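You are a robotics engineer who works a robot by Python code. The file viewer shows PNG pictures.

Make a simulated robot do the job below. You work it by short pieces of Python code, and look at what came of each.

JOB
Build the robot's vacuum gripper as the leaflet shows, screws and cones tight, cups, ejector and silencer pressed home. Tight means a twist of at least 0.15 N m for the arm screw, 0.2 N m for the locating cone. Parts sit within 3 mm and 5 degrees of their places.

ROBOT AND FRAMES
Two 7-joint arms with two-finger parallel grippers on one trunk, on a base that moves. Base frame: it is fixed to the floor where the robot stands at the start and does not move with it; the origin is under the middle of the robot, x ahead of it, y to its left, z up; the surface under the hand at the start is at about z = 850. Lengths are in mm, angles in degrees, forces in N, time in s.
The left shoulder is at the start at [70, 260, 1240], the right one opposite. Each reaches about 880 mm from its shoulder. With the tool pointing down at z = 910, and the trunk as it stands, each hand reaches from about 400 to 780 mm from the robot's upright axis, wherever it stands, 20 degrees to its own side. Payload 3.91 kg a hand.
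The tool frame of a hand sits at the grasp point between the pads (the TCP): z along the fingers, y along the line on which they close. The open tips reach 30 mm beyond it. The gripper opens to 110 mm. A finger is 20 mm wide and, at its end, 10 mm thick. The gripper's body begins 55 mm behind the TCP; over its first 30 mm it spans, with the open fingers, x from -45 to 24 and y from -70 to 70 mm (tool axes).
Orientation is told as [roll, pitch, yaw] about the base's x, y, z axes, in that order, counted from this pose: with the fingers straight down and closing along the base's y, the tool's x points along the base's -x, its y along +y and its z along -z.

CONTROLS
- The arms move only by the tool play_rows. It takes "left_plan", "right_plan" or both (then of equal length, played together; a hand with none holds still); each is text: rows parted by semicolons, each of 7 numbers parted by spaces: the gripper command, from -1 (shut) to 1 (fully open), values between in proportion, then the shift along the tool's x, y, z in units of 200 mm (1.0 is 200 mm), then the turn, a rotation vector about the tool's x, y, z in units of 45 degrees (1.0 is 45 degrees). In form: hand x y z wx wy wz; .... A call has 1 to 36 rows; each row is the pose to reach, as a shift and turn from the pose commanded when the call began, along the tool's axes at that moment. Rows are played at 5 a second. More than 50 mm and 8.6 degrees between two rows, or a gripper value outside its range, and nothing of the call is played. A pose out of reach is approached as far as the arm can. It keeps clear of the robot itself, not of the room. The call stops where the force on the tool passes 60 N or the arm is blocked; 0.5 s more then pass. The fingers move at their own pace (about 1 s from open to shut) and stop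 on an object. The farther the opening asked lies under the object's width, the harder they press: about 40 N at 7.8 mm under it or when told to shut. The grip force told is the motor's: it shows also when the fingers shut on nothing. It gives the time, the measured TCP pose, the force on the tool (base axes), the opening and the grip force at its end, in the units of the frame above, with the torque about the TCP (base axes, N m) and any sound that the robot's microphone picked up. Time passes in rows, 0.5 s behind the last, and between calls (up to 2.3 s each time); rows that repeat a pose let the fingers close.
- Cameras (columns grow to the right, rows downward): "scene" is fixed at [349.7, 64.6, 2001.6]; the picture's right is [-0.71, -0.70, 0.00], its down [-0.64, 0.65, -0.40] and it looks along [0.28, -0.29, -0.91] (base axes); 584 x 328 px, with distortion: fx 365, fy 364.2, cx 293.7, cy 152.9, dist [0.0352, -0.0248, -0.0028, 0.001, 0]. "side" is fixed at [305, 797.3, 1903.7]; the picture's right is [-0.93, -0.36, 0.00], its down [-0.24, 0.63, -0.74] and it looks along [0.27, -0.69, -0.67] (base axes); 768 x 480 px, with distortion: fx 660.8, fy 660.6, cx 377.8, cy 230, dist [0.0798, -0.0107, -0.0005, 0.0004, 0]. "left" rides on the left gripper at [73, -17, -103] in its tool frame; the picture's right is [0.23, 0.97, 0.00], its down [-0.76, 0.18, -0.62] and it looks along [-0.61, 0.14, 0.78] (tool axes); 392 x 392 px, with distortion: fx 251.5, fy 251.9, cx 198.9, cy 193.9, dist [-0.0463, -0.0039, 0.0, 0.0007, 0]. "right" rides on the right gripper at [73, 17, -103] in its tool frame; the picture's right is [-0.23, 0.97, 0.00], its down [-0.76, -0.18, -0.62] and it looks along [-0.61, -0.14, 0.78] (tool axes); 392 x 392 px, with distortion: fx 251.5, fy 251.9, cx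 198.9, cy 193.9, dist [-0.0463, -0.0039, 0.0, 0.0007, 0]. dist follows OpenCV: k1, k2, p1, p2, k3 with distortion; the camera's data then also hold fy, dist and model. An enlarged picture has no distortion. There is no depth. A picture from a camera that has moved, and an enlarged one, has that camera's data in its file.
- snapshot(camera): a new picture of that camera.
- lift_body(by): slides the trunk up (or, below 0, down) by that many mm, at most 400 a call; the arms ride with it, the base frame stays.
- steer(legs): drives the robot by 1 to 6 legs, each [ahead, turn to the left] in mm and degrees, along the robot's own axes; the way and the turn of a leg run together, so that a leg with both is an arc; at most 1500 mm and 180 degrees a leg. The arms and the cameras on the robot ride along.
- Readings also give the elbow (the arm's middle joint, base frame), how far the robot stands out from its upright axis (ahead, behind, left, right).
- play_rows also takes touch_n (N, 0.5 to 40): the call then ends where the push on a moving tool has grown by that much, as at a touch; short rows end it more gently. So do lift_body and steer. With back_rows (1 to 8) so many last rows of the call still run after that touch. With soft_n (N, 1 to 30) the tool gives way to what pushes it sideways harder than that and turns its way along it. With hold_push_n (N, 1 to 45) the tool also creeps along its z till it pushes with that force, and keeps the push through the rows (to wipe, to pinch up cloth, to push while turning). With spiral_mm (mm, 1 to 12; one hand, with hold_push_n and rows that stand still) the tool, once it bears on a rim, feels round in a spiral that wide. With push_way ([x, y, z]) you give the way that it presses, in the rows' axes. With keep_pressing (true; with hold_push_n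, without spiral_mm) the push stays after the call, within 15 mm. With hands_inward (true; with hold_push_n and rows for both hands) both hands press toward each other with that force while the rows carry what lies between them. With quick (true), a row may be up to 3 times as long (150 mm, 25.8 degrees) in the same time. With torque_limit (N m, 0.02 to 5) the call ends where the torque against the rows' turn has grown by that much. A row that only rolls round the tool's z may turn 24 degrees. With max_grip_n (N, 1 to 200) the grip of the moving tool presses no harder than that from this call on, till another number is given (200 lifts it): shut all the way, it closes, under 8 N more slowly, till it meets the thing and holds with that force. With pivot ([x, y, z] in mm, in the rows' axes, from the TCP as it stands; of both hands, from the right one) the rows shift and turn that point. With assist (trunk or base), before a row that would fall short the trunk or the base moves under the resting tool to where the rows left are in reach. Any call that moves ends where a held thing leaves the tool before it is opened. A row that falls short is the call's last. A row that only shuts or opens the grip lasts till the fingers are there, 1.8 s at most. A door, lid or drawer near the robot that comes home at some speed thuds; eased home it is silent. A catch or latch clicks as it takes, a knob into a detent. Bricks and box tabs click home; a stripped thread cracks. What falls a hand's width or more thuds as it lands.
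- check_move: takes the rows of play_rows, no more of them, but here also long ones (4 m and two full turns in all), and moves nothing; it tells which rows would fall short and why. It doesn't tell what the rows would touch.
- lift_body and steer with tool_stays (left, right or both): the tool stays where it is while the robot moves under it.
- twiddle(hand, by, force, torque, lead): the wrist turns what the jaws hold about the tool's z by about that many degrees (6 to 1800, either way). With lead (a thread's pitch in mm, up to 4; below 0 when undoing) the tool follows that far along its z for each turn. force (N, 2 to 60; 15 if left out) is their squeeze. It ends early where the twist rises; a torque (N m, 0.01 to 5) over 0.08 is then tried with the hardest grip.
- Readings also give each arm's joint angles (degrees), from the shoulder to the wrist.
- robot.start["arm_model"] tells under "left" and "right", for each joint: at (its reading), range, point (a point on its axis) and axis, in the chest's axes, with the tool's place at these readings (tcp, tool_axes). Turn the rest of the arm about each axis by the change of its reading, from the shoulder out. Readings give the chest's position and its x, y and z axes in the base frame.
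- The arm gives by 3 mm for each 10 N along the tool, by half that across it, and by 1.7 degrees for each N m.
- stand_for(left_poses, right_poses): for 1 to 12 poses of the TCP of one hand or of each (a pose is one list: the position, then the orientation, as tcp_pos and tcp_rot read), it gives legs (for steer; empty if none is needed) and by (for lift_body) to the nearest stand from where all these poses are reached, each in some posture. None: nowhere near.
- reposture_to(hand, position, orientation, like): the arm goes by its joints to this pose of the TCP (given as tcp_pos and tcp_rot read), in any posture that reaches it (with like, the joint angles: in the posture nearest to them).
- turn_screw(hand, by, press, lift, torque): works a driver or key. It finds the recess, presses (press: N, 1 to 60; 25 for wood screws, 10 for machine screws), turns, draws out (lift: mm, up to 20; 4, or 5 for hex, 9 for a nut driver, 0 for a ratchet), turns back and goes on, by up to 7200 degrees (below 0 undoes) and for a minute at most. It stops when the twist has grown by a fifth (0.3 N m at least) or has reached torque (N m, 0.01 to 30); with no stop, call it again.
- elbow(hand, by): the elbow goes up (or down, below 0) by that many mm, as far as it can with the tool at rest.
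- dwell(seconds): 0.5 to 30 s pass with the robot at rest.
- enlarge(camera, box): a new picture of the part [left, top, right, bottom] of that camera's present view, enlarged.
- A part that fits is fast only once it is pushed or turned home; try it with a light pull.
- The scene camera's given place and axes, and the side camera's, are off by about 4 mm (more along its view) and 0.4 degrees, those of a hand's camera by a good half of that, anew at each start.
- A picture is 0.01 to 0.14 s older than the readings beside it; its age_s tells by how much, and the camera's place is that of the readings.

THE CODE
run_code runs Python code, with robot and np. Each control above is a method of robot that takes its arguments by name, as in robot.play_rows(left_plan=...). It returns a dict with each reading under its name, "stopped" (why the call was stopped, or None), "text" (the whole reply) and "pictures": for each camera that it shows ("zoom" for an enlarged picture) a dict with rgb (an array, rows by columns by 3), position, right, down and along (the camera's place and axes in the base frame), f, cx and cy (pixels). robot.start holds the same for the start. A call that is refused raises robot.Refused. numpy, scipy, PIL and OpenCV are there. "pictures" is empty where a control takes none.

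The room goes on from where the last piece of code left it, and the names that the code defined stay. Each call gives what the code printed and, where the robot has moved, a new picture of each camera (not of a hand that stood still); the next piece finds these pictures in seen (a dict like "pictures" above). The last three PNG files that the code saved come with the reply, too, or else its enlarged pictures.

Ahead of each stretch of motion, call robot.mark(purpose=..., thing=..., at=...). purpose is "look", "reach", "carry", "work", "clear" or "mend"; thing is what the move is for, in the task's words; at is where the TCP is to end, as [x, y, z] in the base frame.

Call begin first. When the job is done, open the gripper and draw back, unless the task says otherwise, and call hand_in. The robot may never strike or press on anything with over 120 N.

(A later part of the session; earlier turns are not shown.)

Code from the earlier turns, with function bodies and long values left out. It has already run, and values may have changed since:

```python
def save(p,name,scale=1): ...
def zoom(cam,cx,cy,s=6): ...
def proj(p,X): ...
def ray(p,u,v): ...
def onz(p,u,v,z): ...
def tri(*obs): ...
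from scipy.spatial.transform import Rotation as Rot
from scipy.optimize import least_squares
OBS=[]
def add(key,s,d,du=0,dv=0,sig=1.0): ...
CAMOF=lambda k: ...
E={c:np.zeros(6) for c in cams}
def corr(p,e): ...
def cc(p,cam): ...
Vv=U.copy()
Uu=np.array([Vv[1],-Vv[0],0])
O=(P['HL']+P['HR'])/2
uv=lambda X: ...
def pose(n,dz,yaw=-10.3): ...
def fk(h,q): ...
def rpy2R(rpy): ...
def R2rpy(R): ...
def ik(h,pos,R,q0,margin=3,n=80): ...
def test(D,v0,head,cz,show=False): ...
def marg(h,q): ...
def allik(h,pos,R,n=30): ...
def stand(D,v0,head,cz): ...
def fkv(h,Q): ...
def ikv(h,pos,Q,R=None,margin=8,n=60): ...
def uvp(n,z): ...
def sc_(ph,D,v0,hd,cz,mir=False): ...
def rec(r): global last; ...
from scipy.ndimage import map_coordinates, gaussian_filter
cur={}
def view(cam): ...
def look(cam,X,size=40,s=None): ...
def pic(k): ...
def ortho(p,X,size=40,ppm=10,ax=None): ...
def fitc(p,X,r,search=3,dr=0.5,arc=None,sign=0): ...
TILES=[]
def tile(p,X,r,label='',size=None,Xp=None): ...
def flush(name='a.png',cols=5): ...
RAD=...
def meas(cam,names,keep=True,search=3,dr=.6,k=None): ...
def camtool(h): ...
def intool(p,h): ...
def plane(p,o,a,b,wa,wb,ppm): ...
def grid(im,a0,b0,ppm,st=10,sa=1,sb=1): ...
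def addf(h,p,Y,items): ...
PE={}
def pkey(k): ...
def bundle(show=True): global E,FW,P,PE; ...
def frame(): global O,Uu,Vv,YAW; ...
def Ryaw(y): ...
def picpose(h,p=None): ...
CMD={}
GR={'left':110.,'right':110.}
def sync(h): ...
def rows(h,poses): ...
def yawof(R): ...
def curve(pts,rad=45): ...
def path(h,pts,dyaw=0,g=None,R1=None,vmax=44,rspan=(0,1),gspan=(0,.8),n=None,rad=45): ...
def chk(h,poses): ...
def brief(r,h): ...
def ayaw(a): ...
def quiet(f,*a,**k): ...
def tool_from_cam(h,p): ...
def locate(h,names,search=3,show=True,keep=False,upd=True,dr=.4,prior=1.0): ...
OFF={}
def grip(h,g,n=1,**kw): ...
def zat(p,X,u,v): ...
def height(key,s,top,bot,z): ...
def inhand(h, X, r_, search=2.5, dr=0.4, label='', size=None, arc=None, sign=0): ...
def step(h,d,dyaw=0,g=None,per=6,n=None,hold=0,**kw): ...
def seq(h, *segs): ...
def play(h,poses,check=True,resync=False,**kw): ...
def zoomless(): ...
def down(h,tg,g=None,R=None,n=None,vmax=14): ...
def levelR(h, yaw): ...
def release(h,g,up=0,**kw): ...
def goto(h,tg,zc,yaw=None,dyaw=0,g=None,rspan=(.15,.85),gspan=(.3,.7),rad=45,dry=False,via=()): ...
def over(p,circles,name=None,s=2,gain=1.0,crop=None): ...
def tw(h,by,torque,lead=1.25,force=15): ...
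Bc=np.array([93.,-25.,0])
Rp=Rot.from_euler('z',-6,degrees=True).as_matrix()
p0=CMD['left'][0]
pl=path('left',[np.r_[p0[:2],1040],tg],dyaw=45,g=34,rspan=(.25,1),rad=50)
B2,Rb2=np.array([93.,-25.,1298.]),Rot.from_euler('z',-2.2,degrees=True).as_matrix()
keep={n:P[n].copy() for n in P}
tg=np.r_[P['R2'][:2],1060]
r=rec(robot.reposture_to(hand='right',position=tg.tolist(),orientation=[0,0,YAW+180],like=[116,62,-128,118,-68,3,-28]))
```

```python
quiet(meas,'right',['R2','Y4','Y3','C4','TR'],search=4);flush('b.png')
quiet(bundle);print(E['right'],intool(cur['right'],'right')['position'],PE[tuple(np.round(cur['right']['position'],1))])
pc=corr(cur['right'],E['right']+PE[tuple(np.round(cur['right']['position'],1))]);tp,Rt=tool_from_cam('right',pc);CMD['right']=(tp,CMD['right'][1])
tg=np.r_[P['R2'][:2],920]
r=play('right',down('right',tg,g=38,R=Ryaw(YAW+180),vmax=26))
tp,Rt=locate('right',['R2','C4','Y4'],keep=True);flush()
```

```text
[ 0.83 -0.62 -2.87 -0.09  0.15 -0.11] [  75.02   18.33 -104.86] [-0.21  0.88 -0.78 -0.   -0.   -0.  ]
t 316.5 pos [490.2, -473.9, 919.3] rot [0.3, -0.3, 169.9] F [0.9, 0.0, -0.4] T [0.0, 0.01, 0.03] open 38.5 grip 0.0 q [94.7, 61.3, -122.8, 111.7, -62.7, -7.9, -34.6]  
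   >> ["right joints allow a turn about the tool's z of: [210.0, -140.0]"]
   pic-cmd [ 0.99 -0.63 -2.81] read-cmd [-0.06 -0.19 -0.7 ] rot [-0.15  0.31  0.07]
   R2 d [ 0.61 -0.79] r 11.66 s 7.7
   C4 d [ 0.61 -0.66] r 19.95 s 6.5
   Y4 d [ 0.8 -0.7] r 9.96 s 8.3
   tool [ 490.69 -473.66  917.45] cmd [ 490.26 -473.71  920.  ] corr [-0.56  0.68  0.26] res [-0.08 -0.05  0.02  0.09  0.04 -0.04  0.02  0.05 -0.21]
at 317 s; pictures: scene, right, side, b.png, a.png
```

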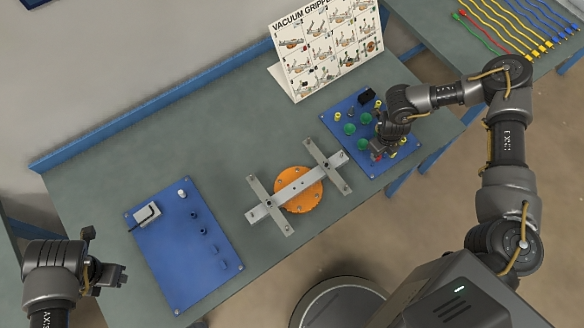

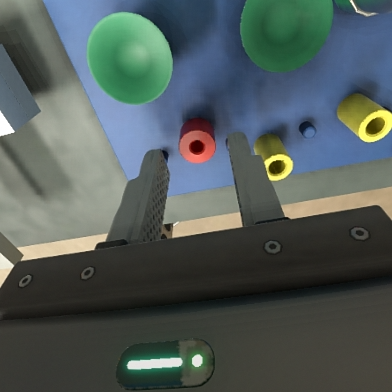

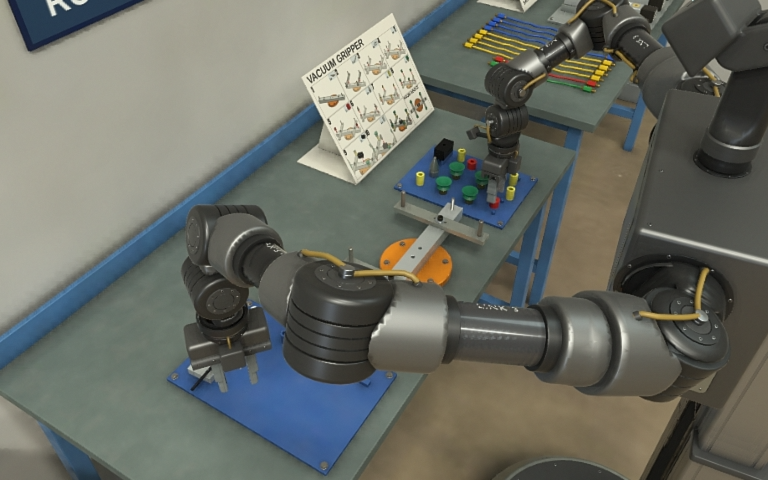

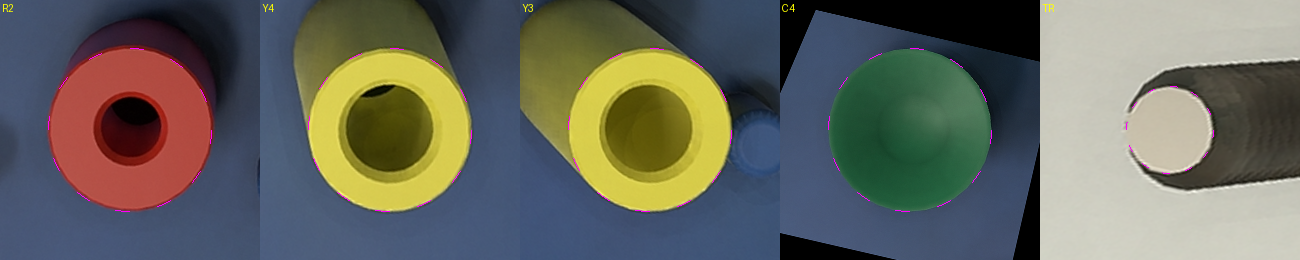

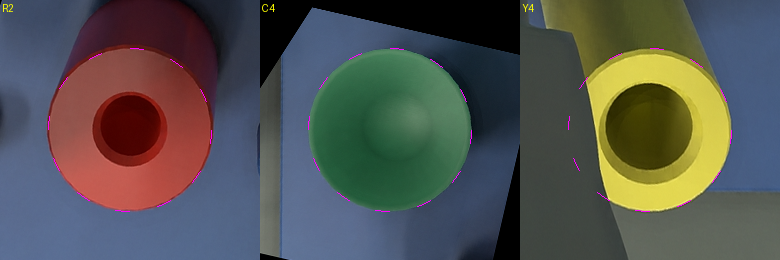

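```python
H='right'
P['hL']=np.r_[P['HL'][:2],P['HL'][2]+22.3];P['hR']=np.r_[P['HR'][:2],P['HR'][2]+22.3];RAD['hL']=RAD['hR']=6.45
def pick(h,X,z,wd,n=None,**kw):
    pl=down(h,np.r_[X[:2],z],n=n);pl+=[pl[-1]]+[(pl[-1][0],pl[-1][1],0)]
    r=play(h,pl,**kw);assert wd-4<r[h+'_opening']<wd+1.5,r[h+'_opening'];return r
r=pick(H,P['R2'],898,24)
hp,_=inhand(H,[0,0,898-P['R2'][2]],5.35,search=3,dr=.3,label='bore')
y1=YAW+180;tg=P['TL']-Ryaw(y1)@np.r_[hp[:2],0];tg[2]=978
robot.mark(purpose='carry',thing='red spacer',at=[float(tg[0]),float(tg[1]),938])
r=goto(H,tg,1005,yaw=y1)
tp,Rt=locate(H,['hL','EL'],dr=.4);hp2,_=inhand(H,hp,5.35,dr=.3,label='bore');flush()
print(P['TL']-(tp+Rt@(hp+[0,0,20])))
```

```text
t 318.1 pos [490.9, -475.3, 900.0] rot [0.3, -0.3, 169.9] F [-0.1, 0.6, 0.6] T [0.01, 0.0, 0.0] open 21.4 grip 39.8 q [91.9, 60.6, -122.9, 109.7, -60.3, -9.1, -36.0]  
   >> ['left_mean force: [0.02, -0.16, 0.08]', 'right_mean force: [0.0, -0.02, -0.06]', "right joints allow a turn about the tool's z of: [210.0, -140.0]"]
   pic-cmd [ 0.91 -0.59  0.29] read-cmd [ 0.64 -1.59  2.  ] rot [-0.11  0.37  0.01]
   inhand bore [ 0.32  0.11 20.62] r 5.33 s 8.1
t 322.2 pos [630.8, -39.9, 978.1] rot [0.3, -0.2, 169.9] F [0.5, -0.7, -0.4] T [-0.01, -0.02, 0.02] open 21.4 grip 40.3 q [96.0, -5.6, -113.8, 74.9, -68.0, 12.2, -0.8]  
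   >> ["right joints allow a turn about the tool's z of: [180.0, -190.0]"]
   pic-cmd [-0.45 -2.27 -2.29] read-cmd [-1.46 -1.27  0.1 ] rot [-0.12  0.39  0.08]
   hL d [ 2.4  -0.54] r 6.47 s 8.4
   EL d [ 2.58 -1.49] r 3.95 s 1.4
   tool [628.56 -40.52 974.17] cmd [632.26 -38.63 978.  ] corr [-3.25  0.38 -1.53] res [-0.09  0.11  0.14 -0.09 -0.46 -0.11 -0.46]
   inhand bore [ 0.33  0.1  20.62] r 5.32 s 7.0
[ 3.98  1.97 -2.19]
at 322 s; pictures: scene, right, side, a.png
```

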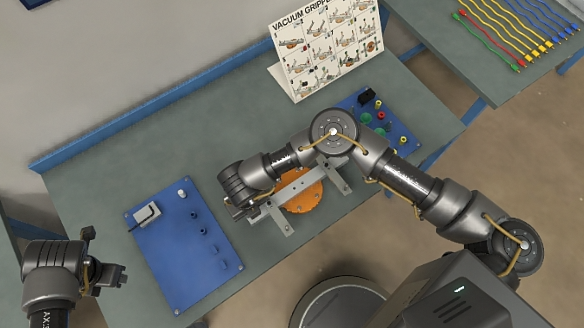

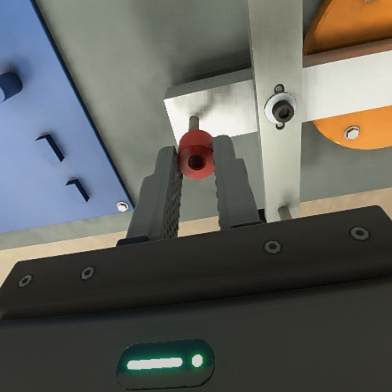

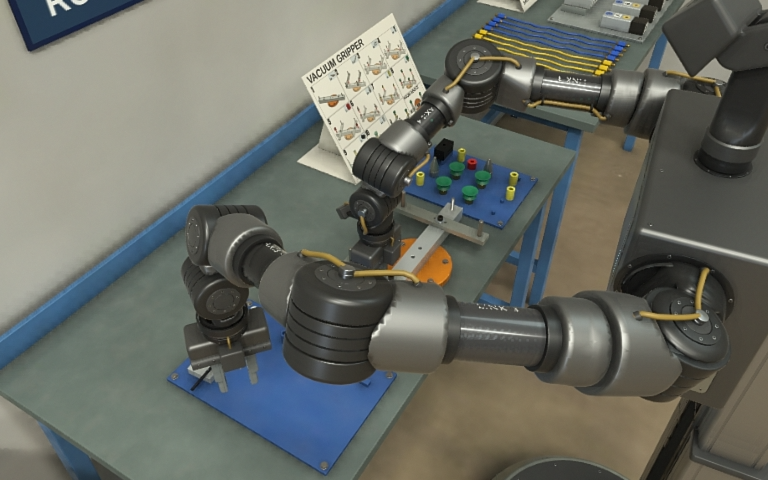

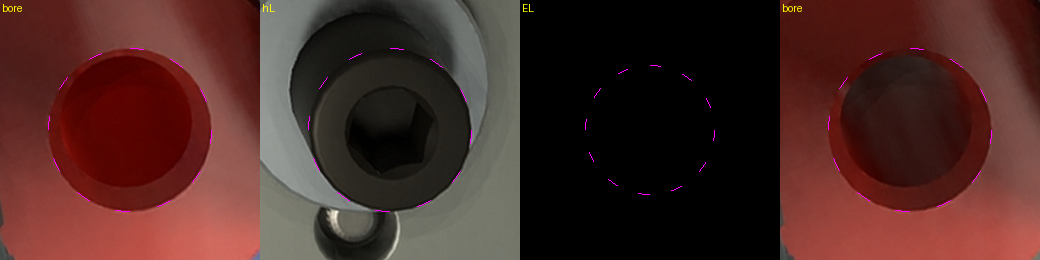

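```python
def W(u,v,z): return np.r_[(O+u*Uu+v*Vv)[:2],z]
def edge(p,X,nrm,L=12,search=3.5):
    im=gaussian_filter(np.asarray(p['rgb']).astype(float),(.7,.7,0));t=np.cross([0,0,1.],nrm)
    a=np.arange(-search-.5,search+.51,.04);b=np.linspace(-L/2,L/2,25)
    q=proj(p,X+a[:,None,None]*nrm+b[None,:,None]*t)-.5
    v=np.stack([map_coordinates(im[...,c],[q[...,1],q[...,0]],order=1,mode='nearest') for c in range(3)],-1).mean(1)
    g=np.linalg.norm(v[8:]-v[:-8],axis=1);i=g.argmax();return a[i+4],g[i]
def inview(h,X,m=12):
    u_,v_=proj(cc(cur[h],h),X);return m<u_<392-m and m<v_<235
def locate(h,names=(),edges=(),search=3.5,show=True,keep=False,upd=True,dr=.4,prior=1.2):
    view(h);ob=[];eo=[];p=cc(cur[h],h)
    for n in names:
        if not inview(h,P[n]): print('  ',n,'not in view');continue
        k=look(h,P[n],size=RAD[n]*2+22);p=pic(k);X,r_,s=fitc(p,P[n],RAD[n],search,dr)
        if show: tile(p,X,r_,n)
        print('  ',n,'d',(X-P[n])[:2],'r %.2f s %.1f'%(r_,s),'' if s>4.5 else 'DROPPED')
        if s>4.5:
            ob.append((n,X))
            if keep: OBS.append((k,n,*proj(p,X),1.0))
    for X,nrm in edges:
        if not inview(h,X): print('   edge not in view');continue
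        k=look(h,X,size=30);p=pic(k);d,s=edge(p,X,nrm,search=search);Y=X+d*nrm
        if show: tile(p,Y,.4,'edge',size=20)
        print('   edge',uv(X).round(),'d %.2f s %.0f'%(d,s))
        if s>8: eo.append((X,nrm,Y))
    C=p['position']
    def res(t):
        r=[]
        for n,X in ob:
            d=X-C;Y=C+t+d*(P[n][2]-C[2]-t[2])/d[2];r+=list((Y-P[n])[:2]/.2)
        for X0,nrm,X in eo:
            d=X-C;Y=C+t+d*(X0[2]-C[2]-t[2])/d[2];r.append((Y-X0)@nrm/.2)
        return np.r_[r,(t-t0)/prior]
    tp,Rt=tool_from_cam(h,p);t0=((np.array(last[h+'_tcp_pos'])+CMD[h][0])/2-tp)*2/3
    s=least_squares(res,t0,loss='soft_l1');print('   tool',tp+s.x,'cmd',CMD[h][0],'corr',s.x,'res',(s.fun*.2)[:-3])
    OFF[h]=s.x
    if upd: CMD[h]=(tp+s.x,CMD[h][1])
    return tp+s.x,Rt
CMD[H]=(tg.copy(),CMD[H][1]);ZB=P['HL'][2]
EDL=[(W(20,160,ZB),Uu),(W(10,190,ZB),Vv),(W(30,125,ZB+12),Vv),(W(30,95,ZB+12),Vv)]
tp,Rt=locate(H,['hL'],EDL);flush()
print(P['TL']-(tp+Rt@(hp+[0,0,20])))
q=intool(cur[H],H);z_=zoom(H,*proj(q,[0,0,60]),4)
over(intool(z_,H),[(hp,11.6),(hp+[0,0,20],12),(Rt.T@(np.r_[P['TL'][:2],ZB]-tp),4)],'b.png',2,1.3)
```

```text
hL d [ 2.4  -0.54] r 6.47 s 8.1 
   edge [ 20. 160. 897.] d 2.12 s 86
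   edge [ 10. 190. 897.] d -0.92 s 206
   edge [ 30. 125. 909.] d -0.04 s 62
   edge [ 30.  95. 909.] d 0.16 s 68
   tool [630.37 -40.14 977.66] cmd [632.26 -38.63 978.  ] corr [-1.43  0.77  1.96] res [ 0.   -0.12  0.   -0.02  0.15  0.01]
[ 2.16  1.59 -5.68]
at 322 s; pictures: a.png, b.png
```

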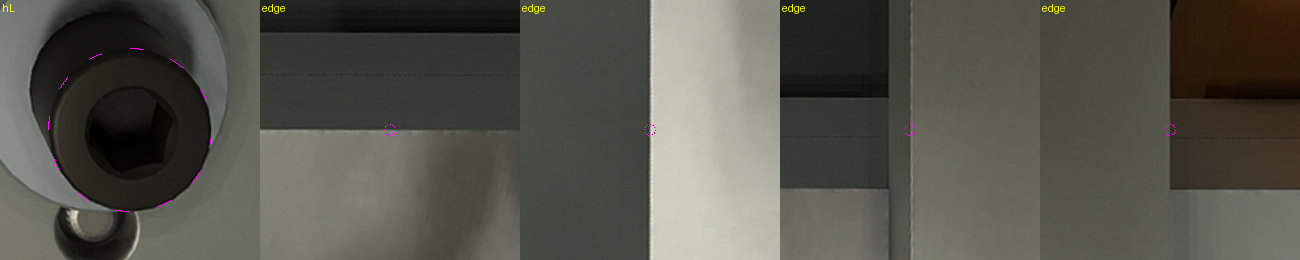

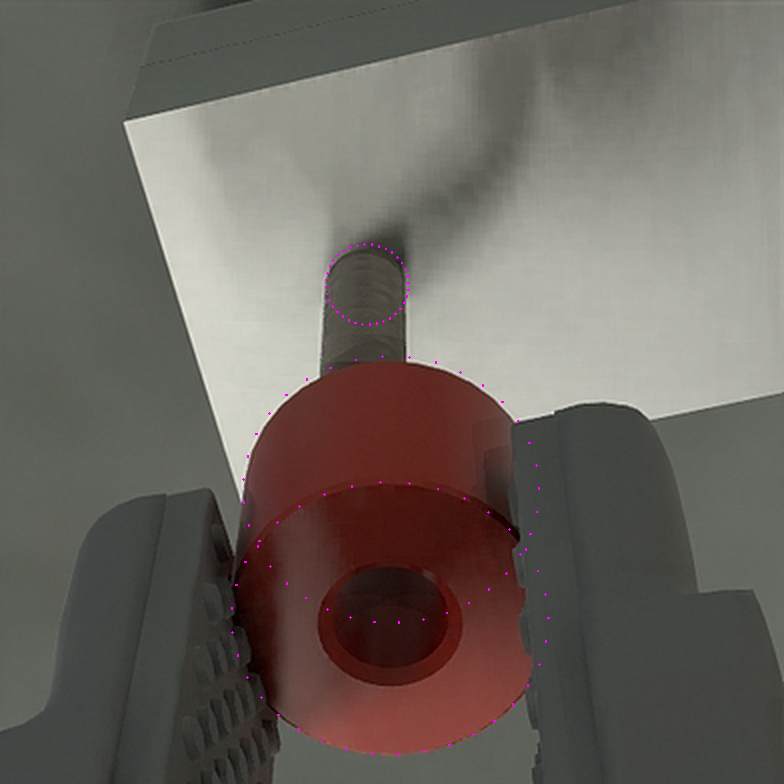

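```python
def lower(h,xy,zs,touch=6,**kw):
    Rz=CMD[h][1];return play(h,[(np.r_[xy[:2],z],Rz,GR[h]) for z in zs],touch_n=touch,**kw)
d=P['TL']-(tp+Rt@(hp+[0,0,20]))
r=lower(H,tp+d,[976,973.5]+list(np.arange(969,934,-4.8)))
q=intool(cur[H],H);z_=zoom(H,*proj(q,[0,0,30]),4);over(z_,[],'b.png',1.5,1.3)
```

```text
t 323.6 pos [633.5, -37.3, 970.8] rot [0.3, -0.2, 169.9] F [0.4, 0.0, -1.0] T [0.01, -0.01, 0.03] open 21.4 grip 40.1 q [95.4, -6.4, -114.2, 73.2, -67.8, 12.3, -1.6] STOP stopped in row 4 (right hand): the force on the tool changed by as much as was asked; the commanded pose now lies on the row's line, as far along as the tool got
   >> ["right joints allow a turn about the tool's z of: [180.0, -190.0]", "stopped in row 4 (right hand): the force on the tool changed by as much as was asked; the commanded pose now lies on the row's line, as far along as the tool got"]
   now [632.53 -38.55 970.64] pic [634.43 -39.16 970.47]
at 324 s; pictures: scene, right, side, b.png
```

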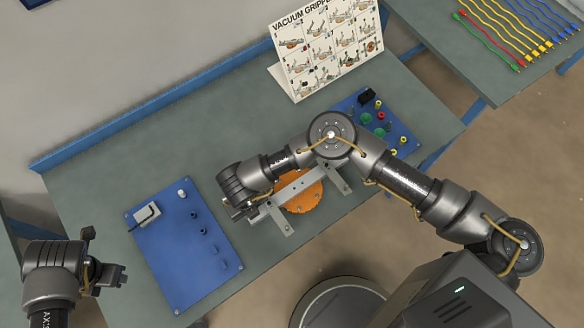

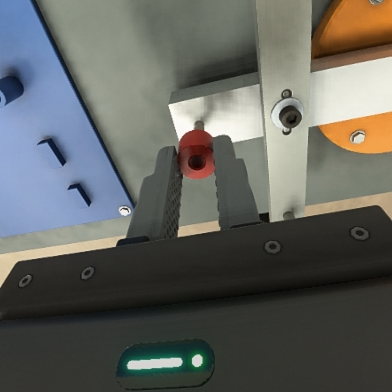

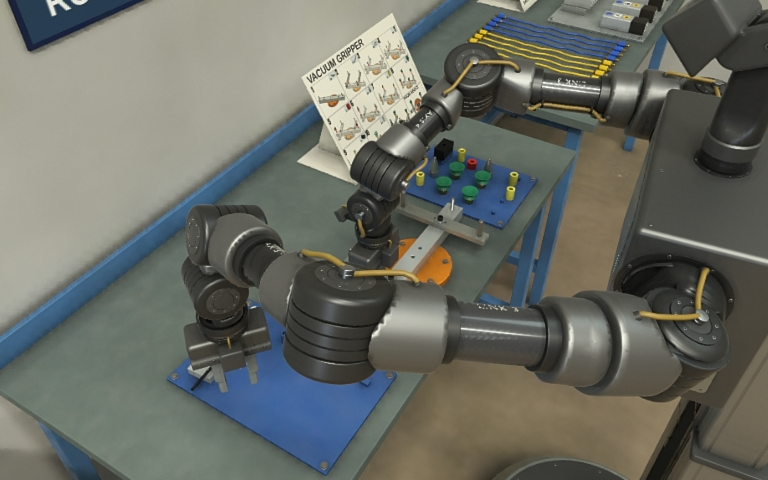

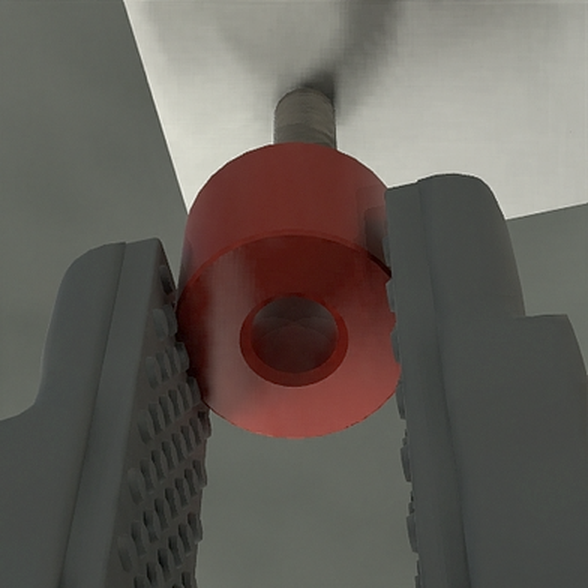

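```python
tp,Rt=locate(H,['hL'],EDL,show=False);hp2,_=inhand(H,hp,5.35,dr=.3,label='bore');TILES.clear()
print(P['TL']-(tp+Rt@(hp2+[0,0,20])))
q=intool(cur[H],H);z_=zoom(H,*proj(q,[0,0,50]),4)
over(intool(z_,H),[(hp,11.6),(hp+[0,0,20],12),(Rt.T@(np.r_[P['TL'][:2],ZB]-tp),4)],'b.png',2,1.3)
```

```text
hL d [ 2.02 -1.55] r 6.46 s 8.0 
   edge [ 20. 160. 897.] d 1.88 s 50
   edge [ 10. 190. 897.] d -2.04 s 192
   edge [ 30. 125. 909.] d -1.16 s 62
   edge [ 30.  95. 909.] d -1.00 s 80
   tool [633.37 -37.32 972.22] cmd [632.53 -38.55 970.64] corr [-1.06  1.84  1.75] res [ 0.04 -0.06 -0.04 -0.08  0.15 -0.01]
   inhand bore [ 0.33  0.1  20.62] r 5.32 s 6.8
[-0.84 -1.21 -0.24]
at 324 s; pictures: b.png
```

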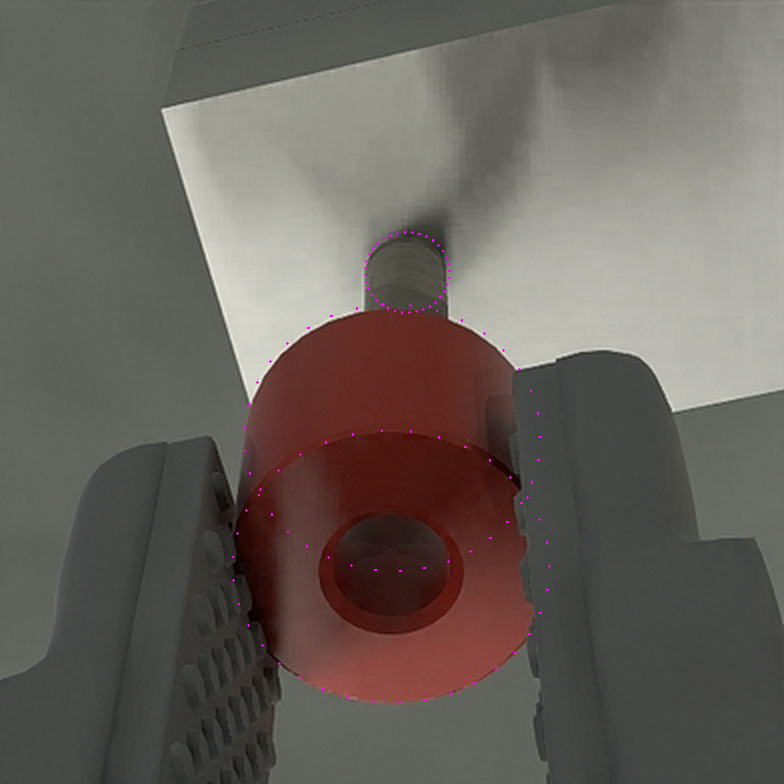

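```python
def push(h,F,spiral=3,n=6,**kw):
    p0,Rz=CMD[h];r=rec(robot.play_rows(**{h+'_plan':rows(h,[(p0,Rz,GR[h])]*n)},hold_push_n=F,**({'spiral_mm':spiral} if spiral else {}),**kw));brief(r,h)
    a,Ra=picpose(h);b=np.array(r[h+'_tcp_pos']);CMD[h]=((a+b)/2,Rz);print('   now',CMD[h][0]);return r
r=play(H,step(H,[-0.8,-1.15,0.6],n=1),check=False)
r=push(H,6,3,n=12)
q=intool(cur[H],H);z_=zoom(H,*proj(q,[0,0,30]),4);over(z_,[],'b.png',1.5,1.3)
```

```text
t 324.2 pos [632.6, -38.8, 973.0] rot [0.3, -0.3, 169.9] F [0.1, 0.5, -0.8] T [-0.02, -0.04, 0.01] open 21.4 grip 40.0 q [95.5, -6.2, -114.1, 73.6, -67.8, 12.2, -1.4]  
   >> ["right joints allow a turn about the tool's z of: [180.0, -190.0]"]
   pic-cmd [ 0.67  0.05 -2.46] read-cmd [ 0.03 -0.33  0.18] rot [-0.01  0.31  0.08]
t 335.4 pos [635.7, -40.8, 939.6] rot [-0.5, -0.5, 170.0] F [0.0, 3.0, 0.8] T [0.04, 0.01, -0.07] open 21.4 grip 40.0 q [91.7, -6.2, -115.3, 71.2, -65.7, 10.1, -3.4] STOP stopped in row 12 (right hand): it sank and bears again, or is held from two sides; the commanded pose is now the measured one
   >> ['left_mean force: [0.01, 0.02, -0.02]', 'right_mean force: [0.36, -0.78, 3.74]', "right joints allow a turn about the tool's z of: [180.0, -190.0]", 'the right tool went since the first touch: [1.3, -1.4, 0.1]', 'stopped in row 12 (right hand): it sank and bears again, or is held from two sides; the commanded pose is now the measured one']
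   now [635.03 -40.67 939.04]
at 335 s; pictures: scene, right, side, b.png
```

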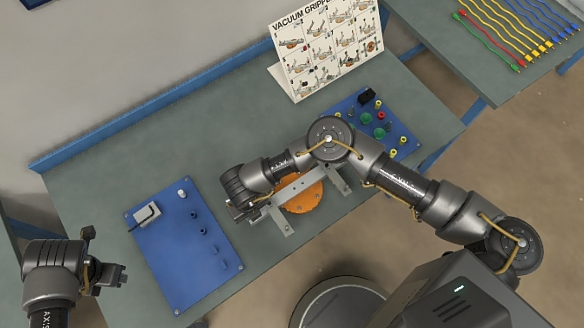

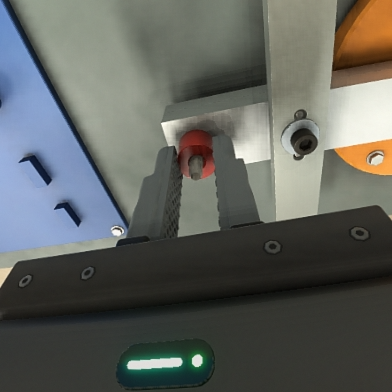

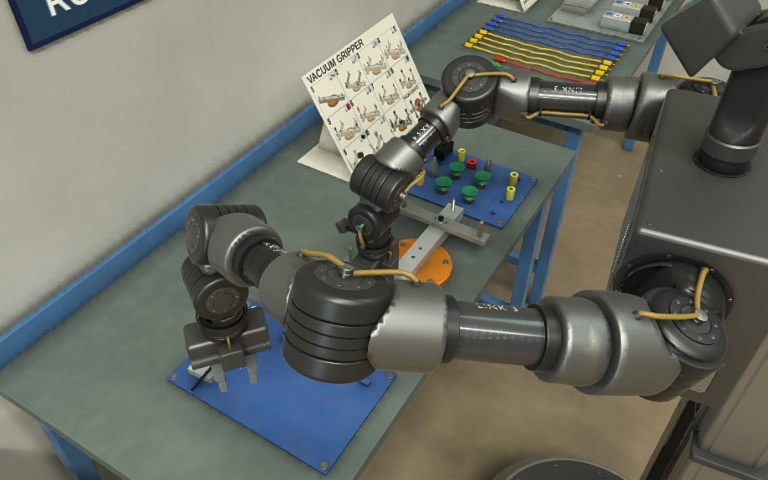

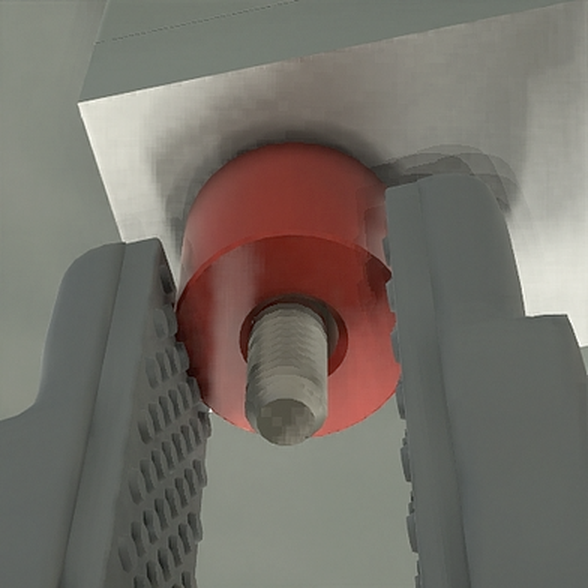

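```python
sync(H)
robot.mark(purpose='clear',thing='red spacer',at=[float(CMD[H][0][0]),float(CMD[H][0][1]),995])
r=grip(H,36)
tg=np.r_[P['R1'][:2],918]
robot.mark(purpose='reach',thing='red spacer',at=[float(tg[0]),float(tg[1]),898])
r=goto(H,tg,1000,yaw=YAW+180,g=36)
tp,Rt=locate(H,['R1','Y2','C2'],keep=True);flush()
```

```text
t 336.2 pos [635.7, -41.8, 939.6] rot [-0.4, -0.5, 170.0] F [-1.0, 0.3, 0.4] T [0.0, 0.03, 0.02] open 36.2 grip 0.0 q [91.6, -6.1, -115.4, 71.2, -65.7, 10.1, -3.5]  
   >> ['left_mean force: [-0.03, 0.05, -0.11]', 'right_mean force: [0.21, 0.43, -0.09]', "right joints allow a turn about the tool's z of: [180.0, -190.0]"]
   pic-cmd [-0.25 -0.74 -0.66] read-cmd [ 0.67 -1.13  0.56] rot [ 0.03  0.1  -0.02]
t 340.8 pos [582.9, -608.0, 920.1] rot [0.3, 0.1, 169.6] F [0.2, -1.0, -0.2] T [-0.01, -0.01, -0.03] open 36.2 grip 0.1 q [92.4, 56.8, -122.2, 72.3, -61.3, 9.9, -64.4]  
   >> ["right joints allow a turn about the tool's z of: [250.0, -110.0]"]
   pic-cmd [ 0.01 -1.74  0.12] read-cmd [ 0.15 -1.76  2.1 ] rot [-0.14 -0.   -0.21]
   R1 d [ 1.17 -1.29] r 11.53 s 8.2 
   Y2 d [ 1.   -1.05] r 9.87 s 10.8 
   C2 d [ 1.03 -1.75] r 19.72 s 8.0 
   tool [ 582.08 -606.96  919.18] cmd [ 582.75 -606.24  918.  ] corr [-0.69  1.02  1.06] res [-0.02 -0.04  0.05  0.04 -0.01 -0.01]
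at 341 s; pictures: scene, right, side, a.png
```

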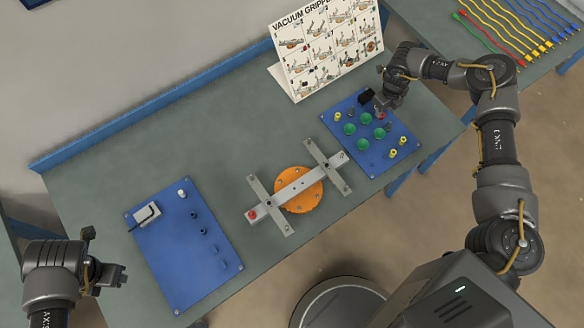

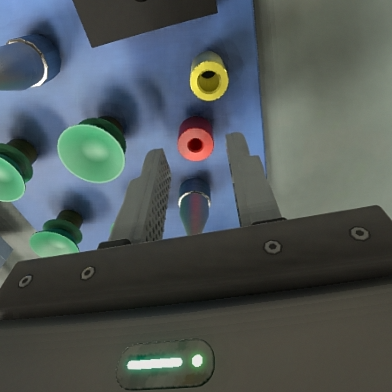

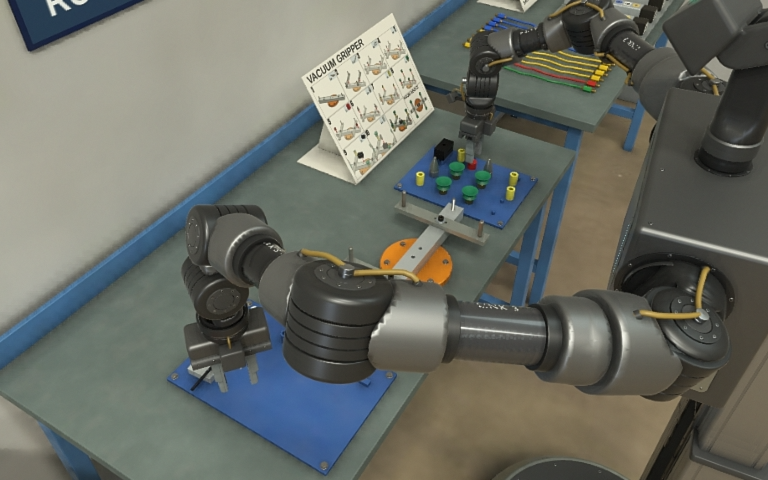

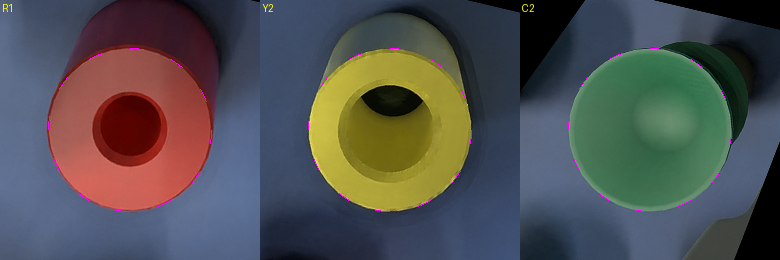

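```python
r=pick(H,P['R1'],898,24)
hp,_=inhand(H,[0,0,20.8],5.35,search=3,dr=.3,label='bore')
y1=YAW+180;tg=P['TR']-Ryaw(y1)@np.r_[hp[:2],0];tg[2]=980
robot.mark(purpose='carry',thing='red spacer',at=[float(tg[0]),float(tg[1]),938])
r=goto(H,tg,1005,yaw=y1)
EDR=[(W(20,-160,ZB),Uu),(W(12,-190,ZB),Vv),(W(30,-125,ZB+12),Vv),(W(30,-95,ZB+12),Vv)]
def align(h,T,b,names,edges,gap=2.5):
    # b: the held part's mouth in the tool frame; comes down to `gap` above T while correcting
    tp,Rt=locate(h,names,edges,show=False);d=T-(tp+Rt@b);print('  offset',d)
    if np.linalg.norm(d[:2])>0.5:
        d[2]=min(0,d[2]+gap);Rz=CMD[h][1]
        play(h,[(tp+d*[.7,.7,.5],Rz,GR[h]),(tp+d,Rz,GR[h])],check=False)
        tp,Rt=quiet(locate,h,names,edges,show=False);d=T-(tp+Rt@b);print('  offset',d)
    return tp,Rt,d
tp,Rt,d=align(H,P['TR'],hp+[0,0,20],['hR'],EDR);flush()
q=intool(cur[H],H);z_=zoom(H,*proj(q,[0,0,50]),4)
over(intool(z_,H),[(hp,11.6),(hp+[0,0,20],12),(Rt.T@(np.r_[P['TR'][:2],ZB]-tp),4)],'b.png',1.5,1.3)
```

```text
t 342.2 pos [583.2, -606.0, 899.2] rot [0.2, 0.0, 169.6] F [0.1, -0.1, -0.1] T [0.01, 0.03, 0.01] open 22.7 grip 39.9 q [89.3, 55.6, -122.0, 70.3, -58.8, 10.0, -64.4]  
   >> ['left_mean force: [-0.03, 0.04, -0.17]', 'right_mean force: [-0.05, 0.12, -0.13]', "right joints allow a turn about the tool's z of: [250.0, -110.0]"]
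   pic-cmd [ 1.28  0.5  -0.39] read-cmd [0.45 0.24 1.2 ] rot [-0.05  0.12 -0.2 ]
   inhand bore [-0.39 -0.01 20.8 ] r 5.36 s 9.3
t 344.8 pos [572.7, -378.9, 978.3] rot [0.2, 0.0, 169.6] F [0.0, -0.1, -0.1] T [-0.05, -0.03, 0.01] open 22.7 grip 39.5 q [100.2, 44.0, -118.2, 106.4, -67.9, 1.2, -21.3]  
   >> ["right joints allow a turn about the tool's z of: [190.0, -150.0]"]
   pic-cmd [ 0.93 -3.99 -3.08] read-cmd [ 0.5  -1.84 -1.7 ] rot [-0.13  0.07 -0.22]
   hR d [-1.   -2.31] r 6.48 s 11.0 
   edge [  20. -160.  897.] d -1.48 s 185
   edge [  12. -190.  897.] d -1.68 s 71
   edge [  30. -125.  909.] d -2.80 s 233
   edge [ 30. -95. 909.] d -3.08 s 259
   tool [ 575.31 -379.71  979.2 ] cmd [ 572.2  -377.06  980.  ] corr [2.17 1.34 2.28] res [ 0.3   0.35 -0.3   0.05 -0.22 -0.11]
  offset [-3.06  2.74 -7.09]
t 345.6 pos [569.5, -374.2, 973.5] rot [0.2, 0.0, 169.6] F [0.1, 0.1, -0.3] T [0.01, 0.03, 0.02] open 22.7 grip 40.2 q [99.5, 43.7, -118.1, 107.0, -67.6, 0.4, -20.4]  
   >> ["right joints allow a turn about the tool's z of: [190.0, -150.0]"]
   pic-cmd [-1.71  2.74 -2.62] read-cmd [-2.75  2.77 -1.1 ] rot [-0.12  0.12 -0.23]
  offset [-0.22 -2.48 -2.19]
at 346 s; pictures: scene, right, side, a.png, b.png
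```

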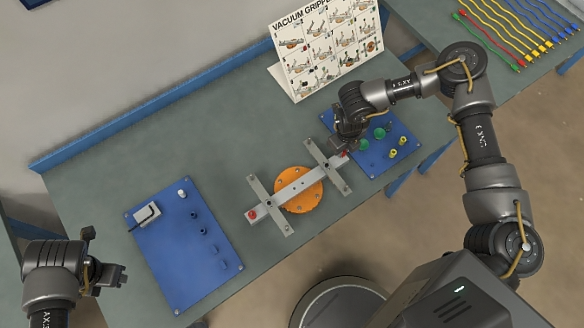

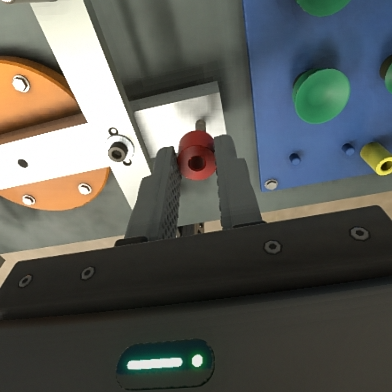

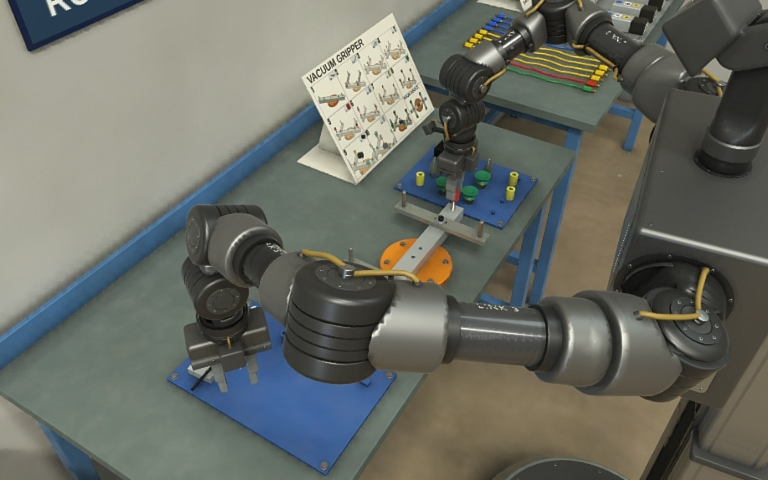

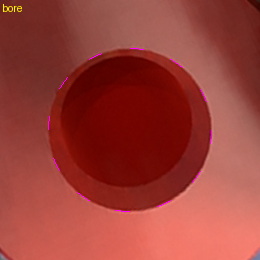

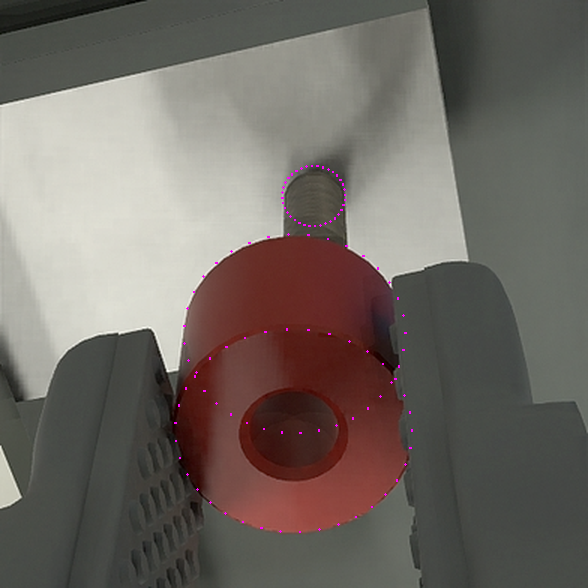

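```python
r=play(H,step(H,[d[0],d[1],0],n=1,hold=2),check=False)
tp,Rt=locate(H,['hR'],EDR,show=False);d=P['TR']-(tp+Rt@(hp+[0,0,20]));print(d);zoomless()
```

```text
t 346.2 pos [570.2, -377.0, 974.1] rot [0.2, 0.0, 169.6] F [-0.3, -0.8, 0.0] T [0.01, -0.03, 0.03] open 22.7 grip 40.2 q [99.5, 43.9, -118.2, 107.2, -67.6, 0.3, -20.5]  
   >> ['left_mean force: [-0.09, -0.24, -0.29]', 'right_mean force: [-0.02, -0.14, -0.31]', "right joints allow a turn about the tool's z of: [190.0, -150.0]"]
   pic-cmd [-3.05  0.95 -2.11] read-cmd [-2.09 -0.03 -0.19] rot [-0.13  0.13 -0.25]
   hR d [-1.19 -0.58] r 6.15 s 11.0 
   edge [  20. -160.  897.] d -1.68 s 136
   edge [  12. -190.  897.] d -0.56 s 95
   edge [  30. -125.  909.] d -1.52 s 259
   edge [ 30. -95. 909.] d -1.72 s 255
   tool [ 571.38 -375.83  974.07] cmd [ 572.29 -376.97  974.29] corr [2.13 0.2  1.89] res [ 0.25  0.71 -0.18  0.   -0.24 -0.1 ]
[ 0.91 -1.14 -1.97]
at 346 s; pictures: scene, side, z.png
```

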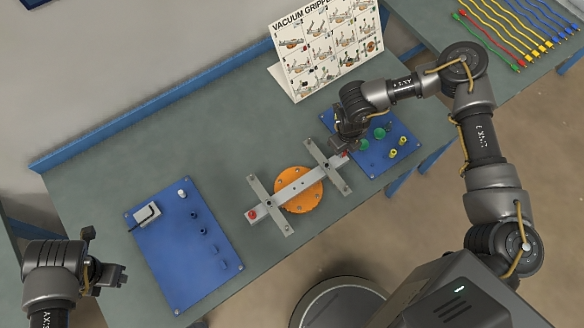

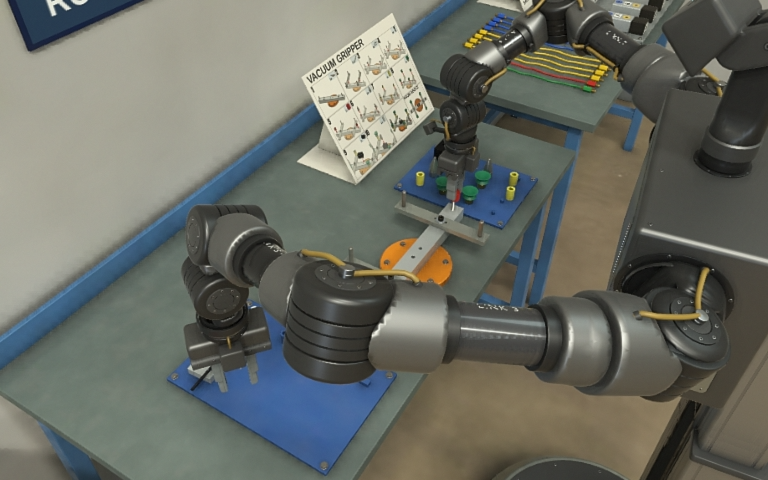

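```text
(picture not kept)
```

```python
RAD['hL']=RAD['hR']=6.48
tp,Rt=locate(H,['hR'],EDR,show=False,dr=.08);d=P['TR']-(tp+Rt@(hp+[0,0,20]));print(d)
r=lower(H,tp+d*0.9,[974,973.2]+list(np.arange(970,934,-4.8)))
zoomless()
```

```text
hR d [-0.89 -0.91] r 6.49 s 11.0 
   edge [  20. -160.  897.] d -1.68 s 138
   edge [  12. -190.  897.] d -0.56 s 90
   edge [  30. -125.  909.] d -1.52 s 249
   edge [ 30. -95. 909.] d -1.72 s 227
   tool [ 571.27 -375.81  974.09] cmd [ 571.38 -375.83  974.07] corr [2.03 0.22 1.9 ] res [ 0.43  0.4  -0.3   0.01 -0.23 -0.09]
[ 1.02 -1.16 -1.98]
t 349.1 pos [569.0, -377.4, 940.7] rot [0.2, 0.0, 169.6] F [0.5, 0.8, 0.1] T [0.04, -0.01, 0.01] open 22.7 grip 40.2 q [95.0, 43.3, -118.7, 104.2, -64.7, -2.5, -22.7] STOP stopped in row 10 (right hand): the force on the tool changed by as much as was asked; the commanded pose now lies on the row's line, as far along as the tool got
   >> ["right joints allow a turn about the tool's z of: [200.0, -150.0]", "stopped in row 10 (right hand): the force on the tool changed by as much as was asked; the commanded pose now lies on the row's line, as far along as the tool got"]
   now [ 572.19 -376.85  938.83] pic [ 570.13 -377.53  936.95]
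at 349 s; pictures: scene, right, side, z.png
```

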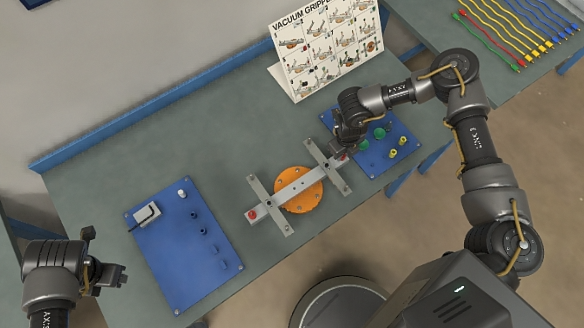

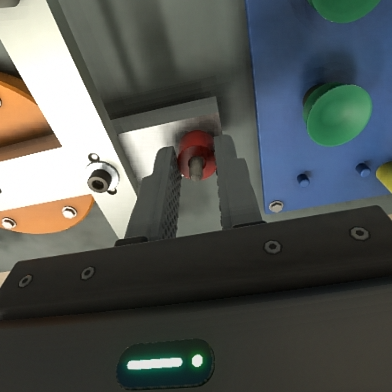

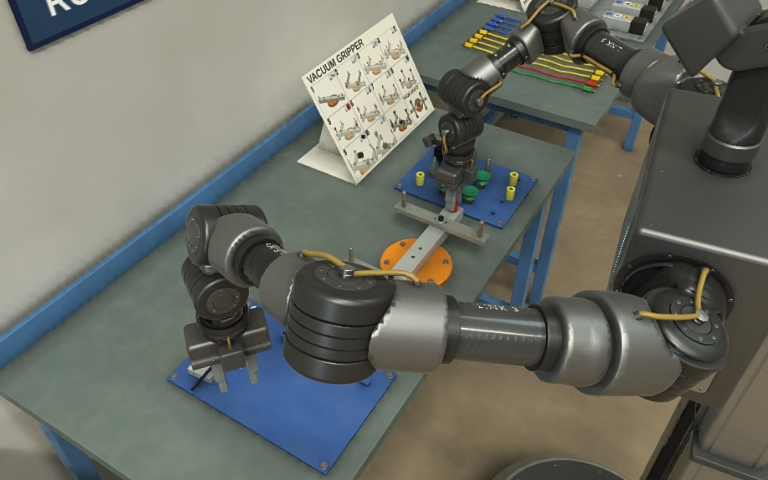

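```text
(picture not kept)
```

```python
robot.mark(purpose='clear',thing='red spacer',at=[float(CMD[H][0][0]),float(CMD[H][0][1]),995])
r=grip(H,36)
def goto(h,tg,zc,yaw=None,dyaw=0,g=None,rspan=(.15,.85),gspan=(.3,.7),rad=45,dry=False,via=(),soft=0):
    p0=CMD[h][0];tg=np.asarray(tg,float);end=tg+[0,0,soft]
    pl=path(h,[np.r_[p0[:2],max(zc,p0[2]+1)],*via,np.r_[tg[:2],max(zc,end[2]+1)],end],dyaw=dyaw,R1=None if yaw is None else Ryaw(yaw),g=g,rspan=rspan,gspan=gspan,rad=rad)
    if soft: pl+=[(tg+[0,0,soft*a],pl[-1][1],pl[-1][2]) for a in (.55,.25,.07,0)]
    if dry: print(len(pl),chk(h,pl));return pl
    return play(h,pl)
tg=np.r_[P['N1'][:2],925]
robot.mark(purpose='reach',thing='locating cone',at=[float(tg[0]),float(tg[1]),892])
r=goto(H,tg,1000,yaw=YAW+180,g=38)
tp,Rt=locate(H,['N1','Y1'],keep=False,dr=.5);flush()
q=intool(cur[H],H);z_=zoom(H,*proj(q,[0,0,40]),3.5)
b=Rt.T@(P['N1']-tp);print(b)
over(intool(z_,H),[(b,2.4),(b+[0,0,36],12),(b+[0,0,56],12)],'b.png',2,1.5)
```

```text
t 349.9 pos [569.1, -377.4, 940.5] rot [0.2, 0.0, 169.6] F [-0.7, 0.2, -0.8] T [-0.02, -0.03, -0.01] open 35.5 grip 0.0 q [95.0, 43.3, -118.7, 104.1, -64.7, -2.5, -22.7]  
   >> ['left_mean force: [0.15, 0.07, -0.24]', 'right_mean force: [0.03, 0.25, 0.32]', "right joints allow a turn about the tool's z of: [200.0, -150.0]"]
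   pic-cmd [-1.86 -0.69 -2.08] read-cmd [-3.09 -0.55  1.67] rot [-0.07  0.24 -0.22]
t 352.3 pos [660.5, -540.6, 924.2] rot [0.2, 0.3, 169.6] F [0.8, -1.0, -0.2] T [0.02, -0.03, -0.03] open 37.9 grip 0.1 q [91.6, 41.9, -124.1, 61.2, -60.6, 16.1, -58.7]  
   >> ["right joints allow a turn about the tool's z of: [250.0, -120.0]"]
   pic-cmd [-5.66 -0.78 -2.38] read-cmd [-5.65 -0.85 -0.8 ] rot [-0.06 -0.21 -0.15]
   N1 d [-0.45 -1.02] r 2.25 s 8.6 
   Y1 d [-0.82 -1.53] r 9.58 s 9.4 
   tool [ 661.86 -539.94  924.27] cmd [ 666.15 -539.75  925.  ] corr [1.36 0.59 1.65] res [-0.02  0.02  0.04 -0.03]
[ 4.15 -0.95 10.95]
at 352 s; pictures: scene, right, side, a.png, b.png
```

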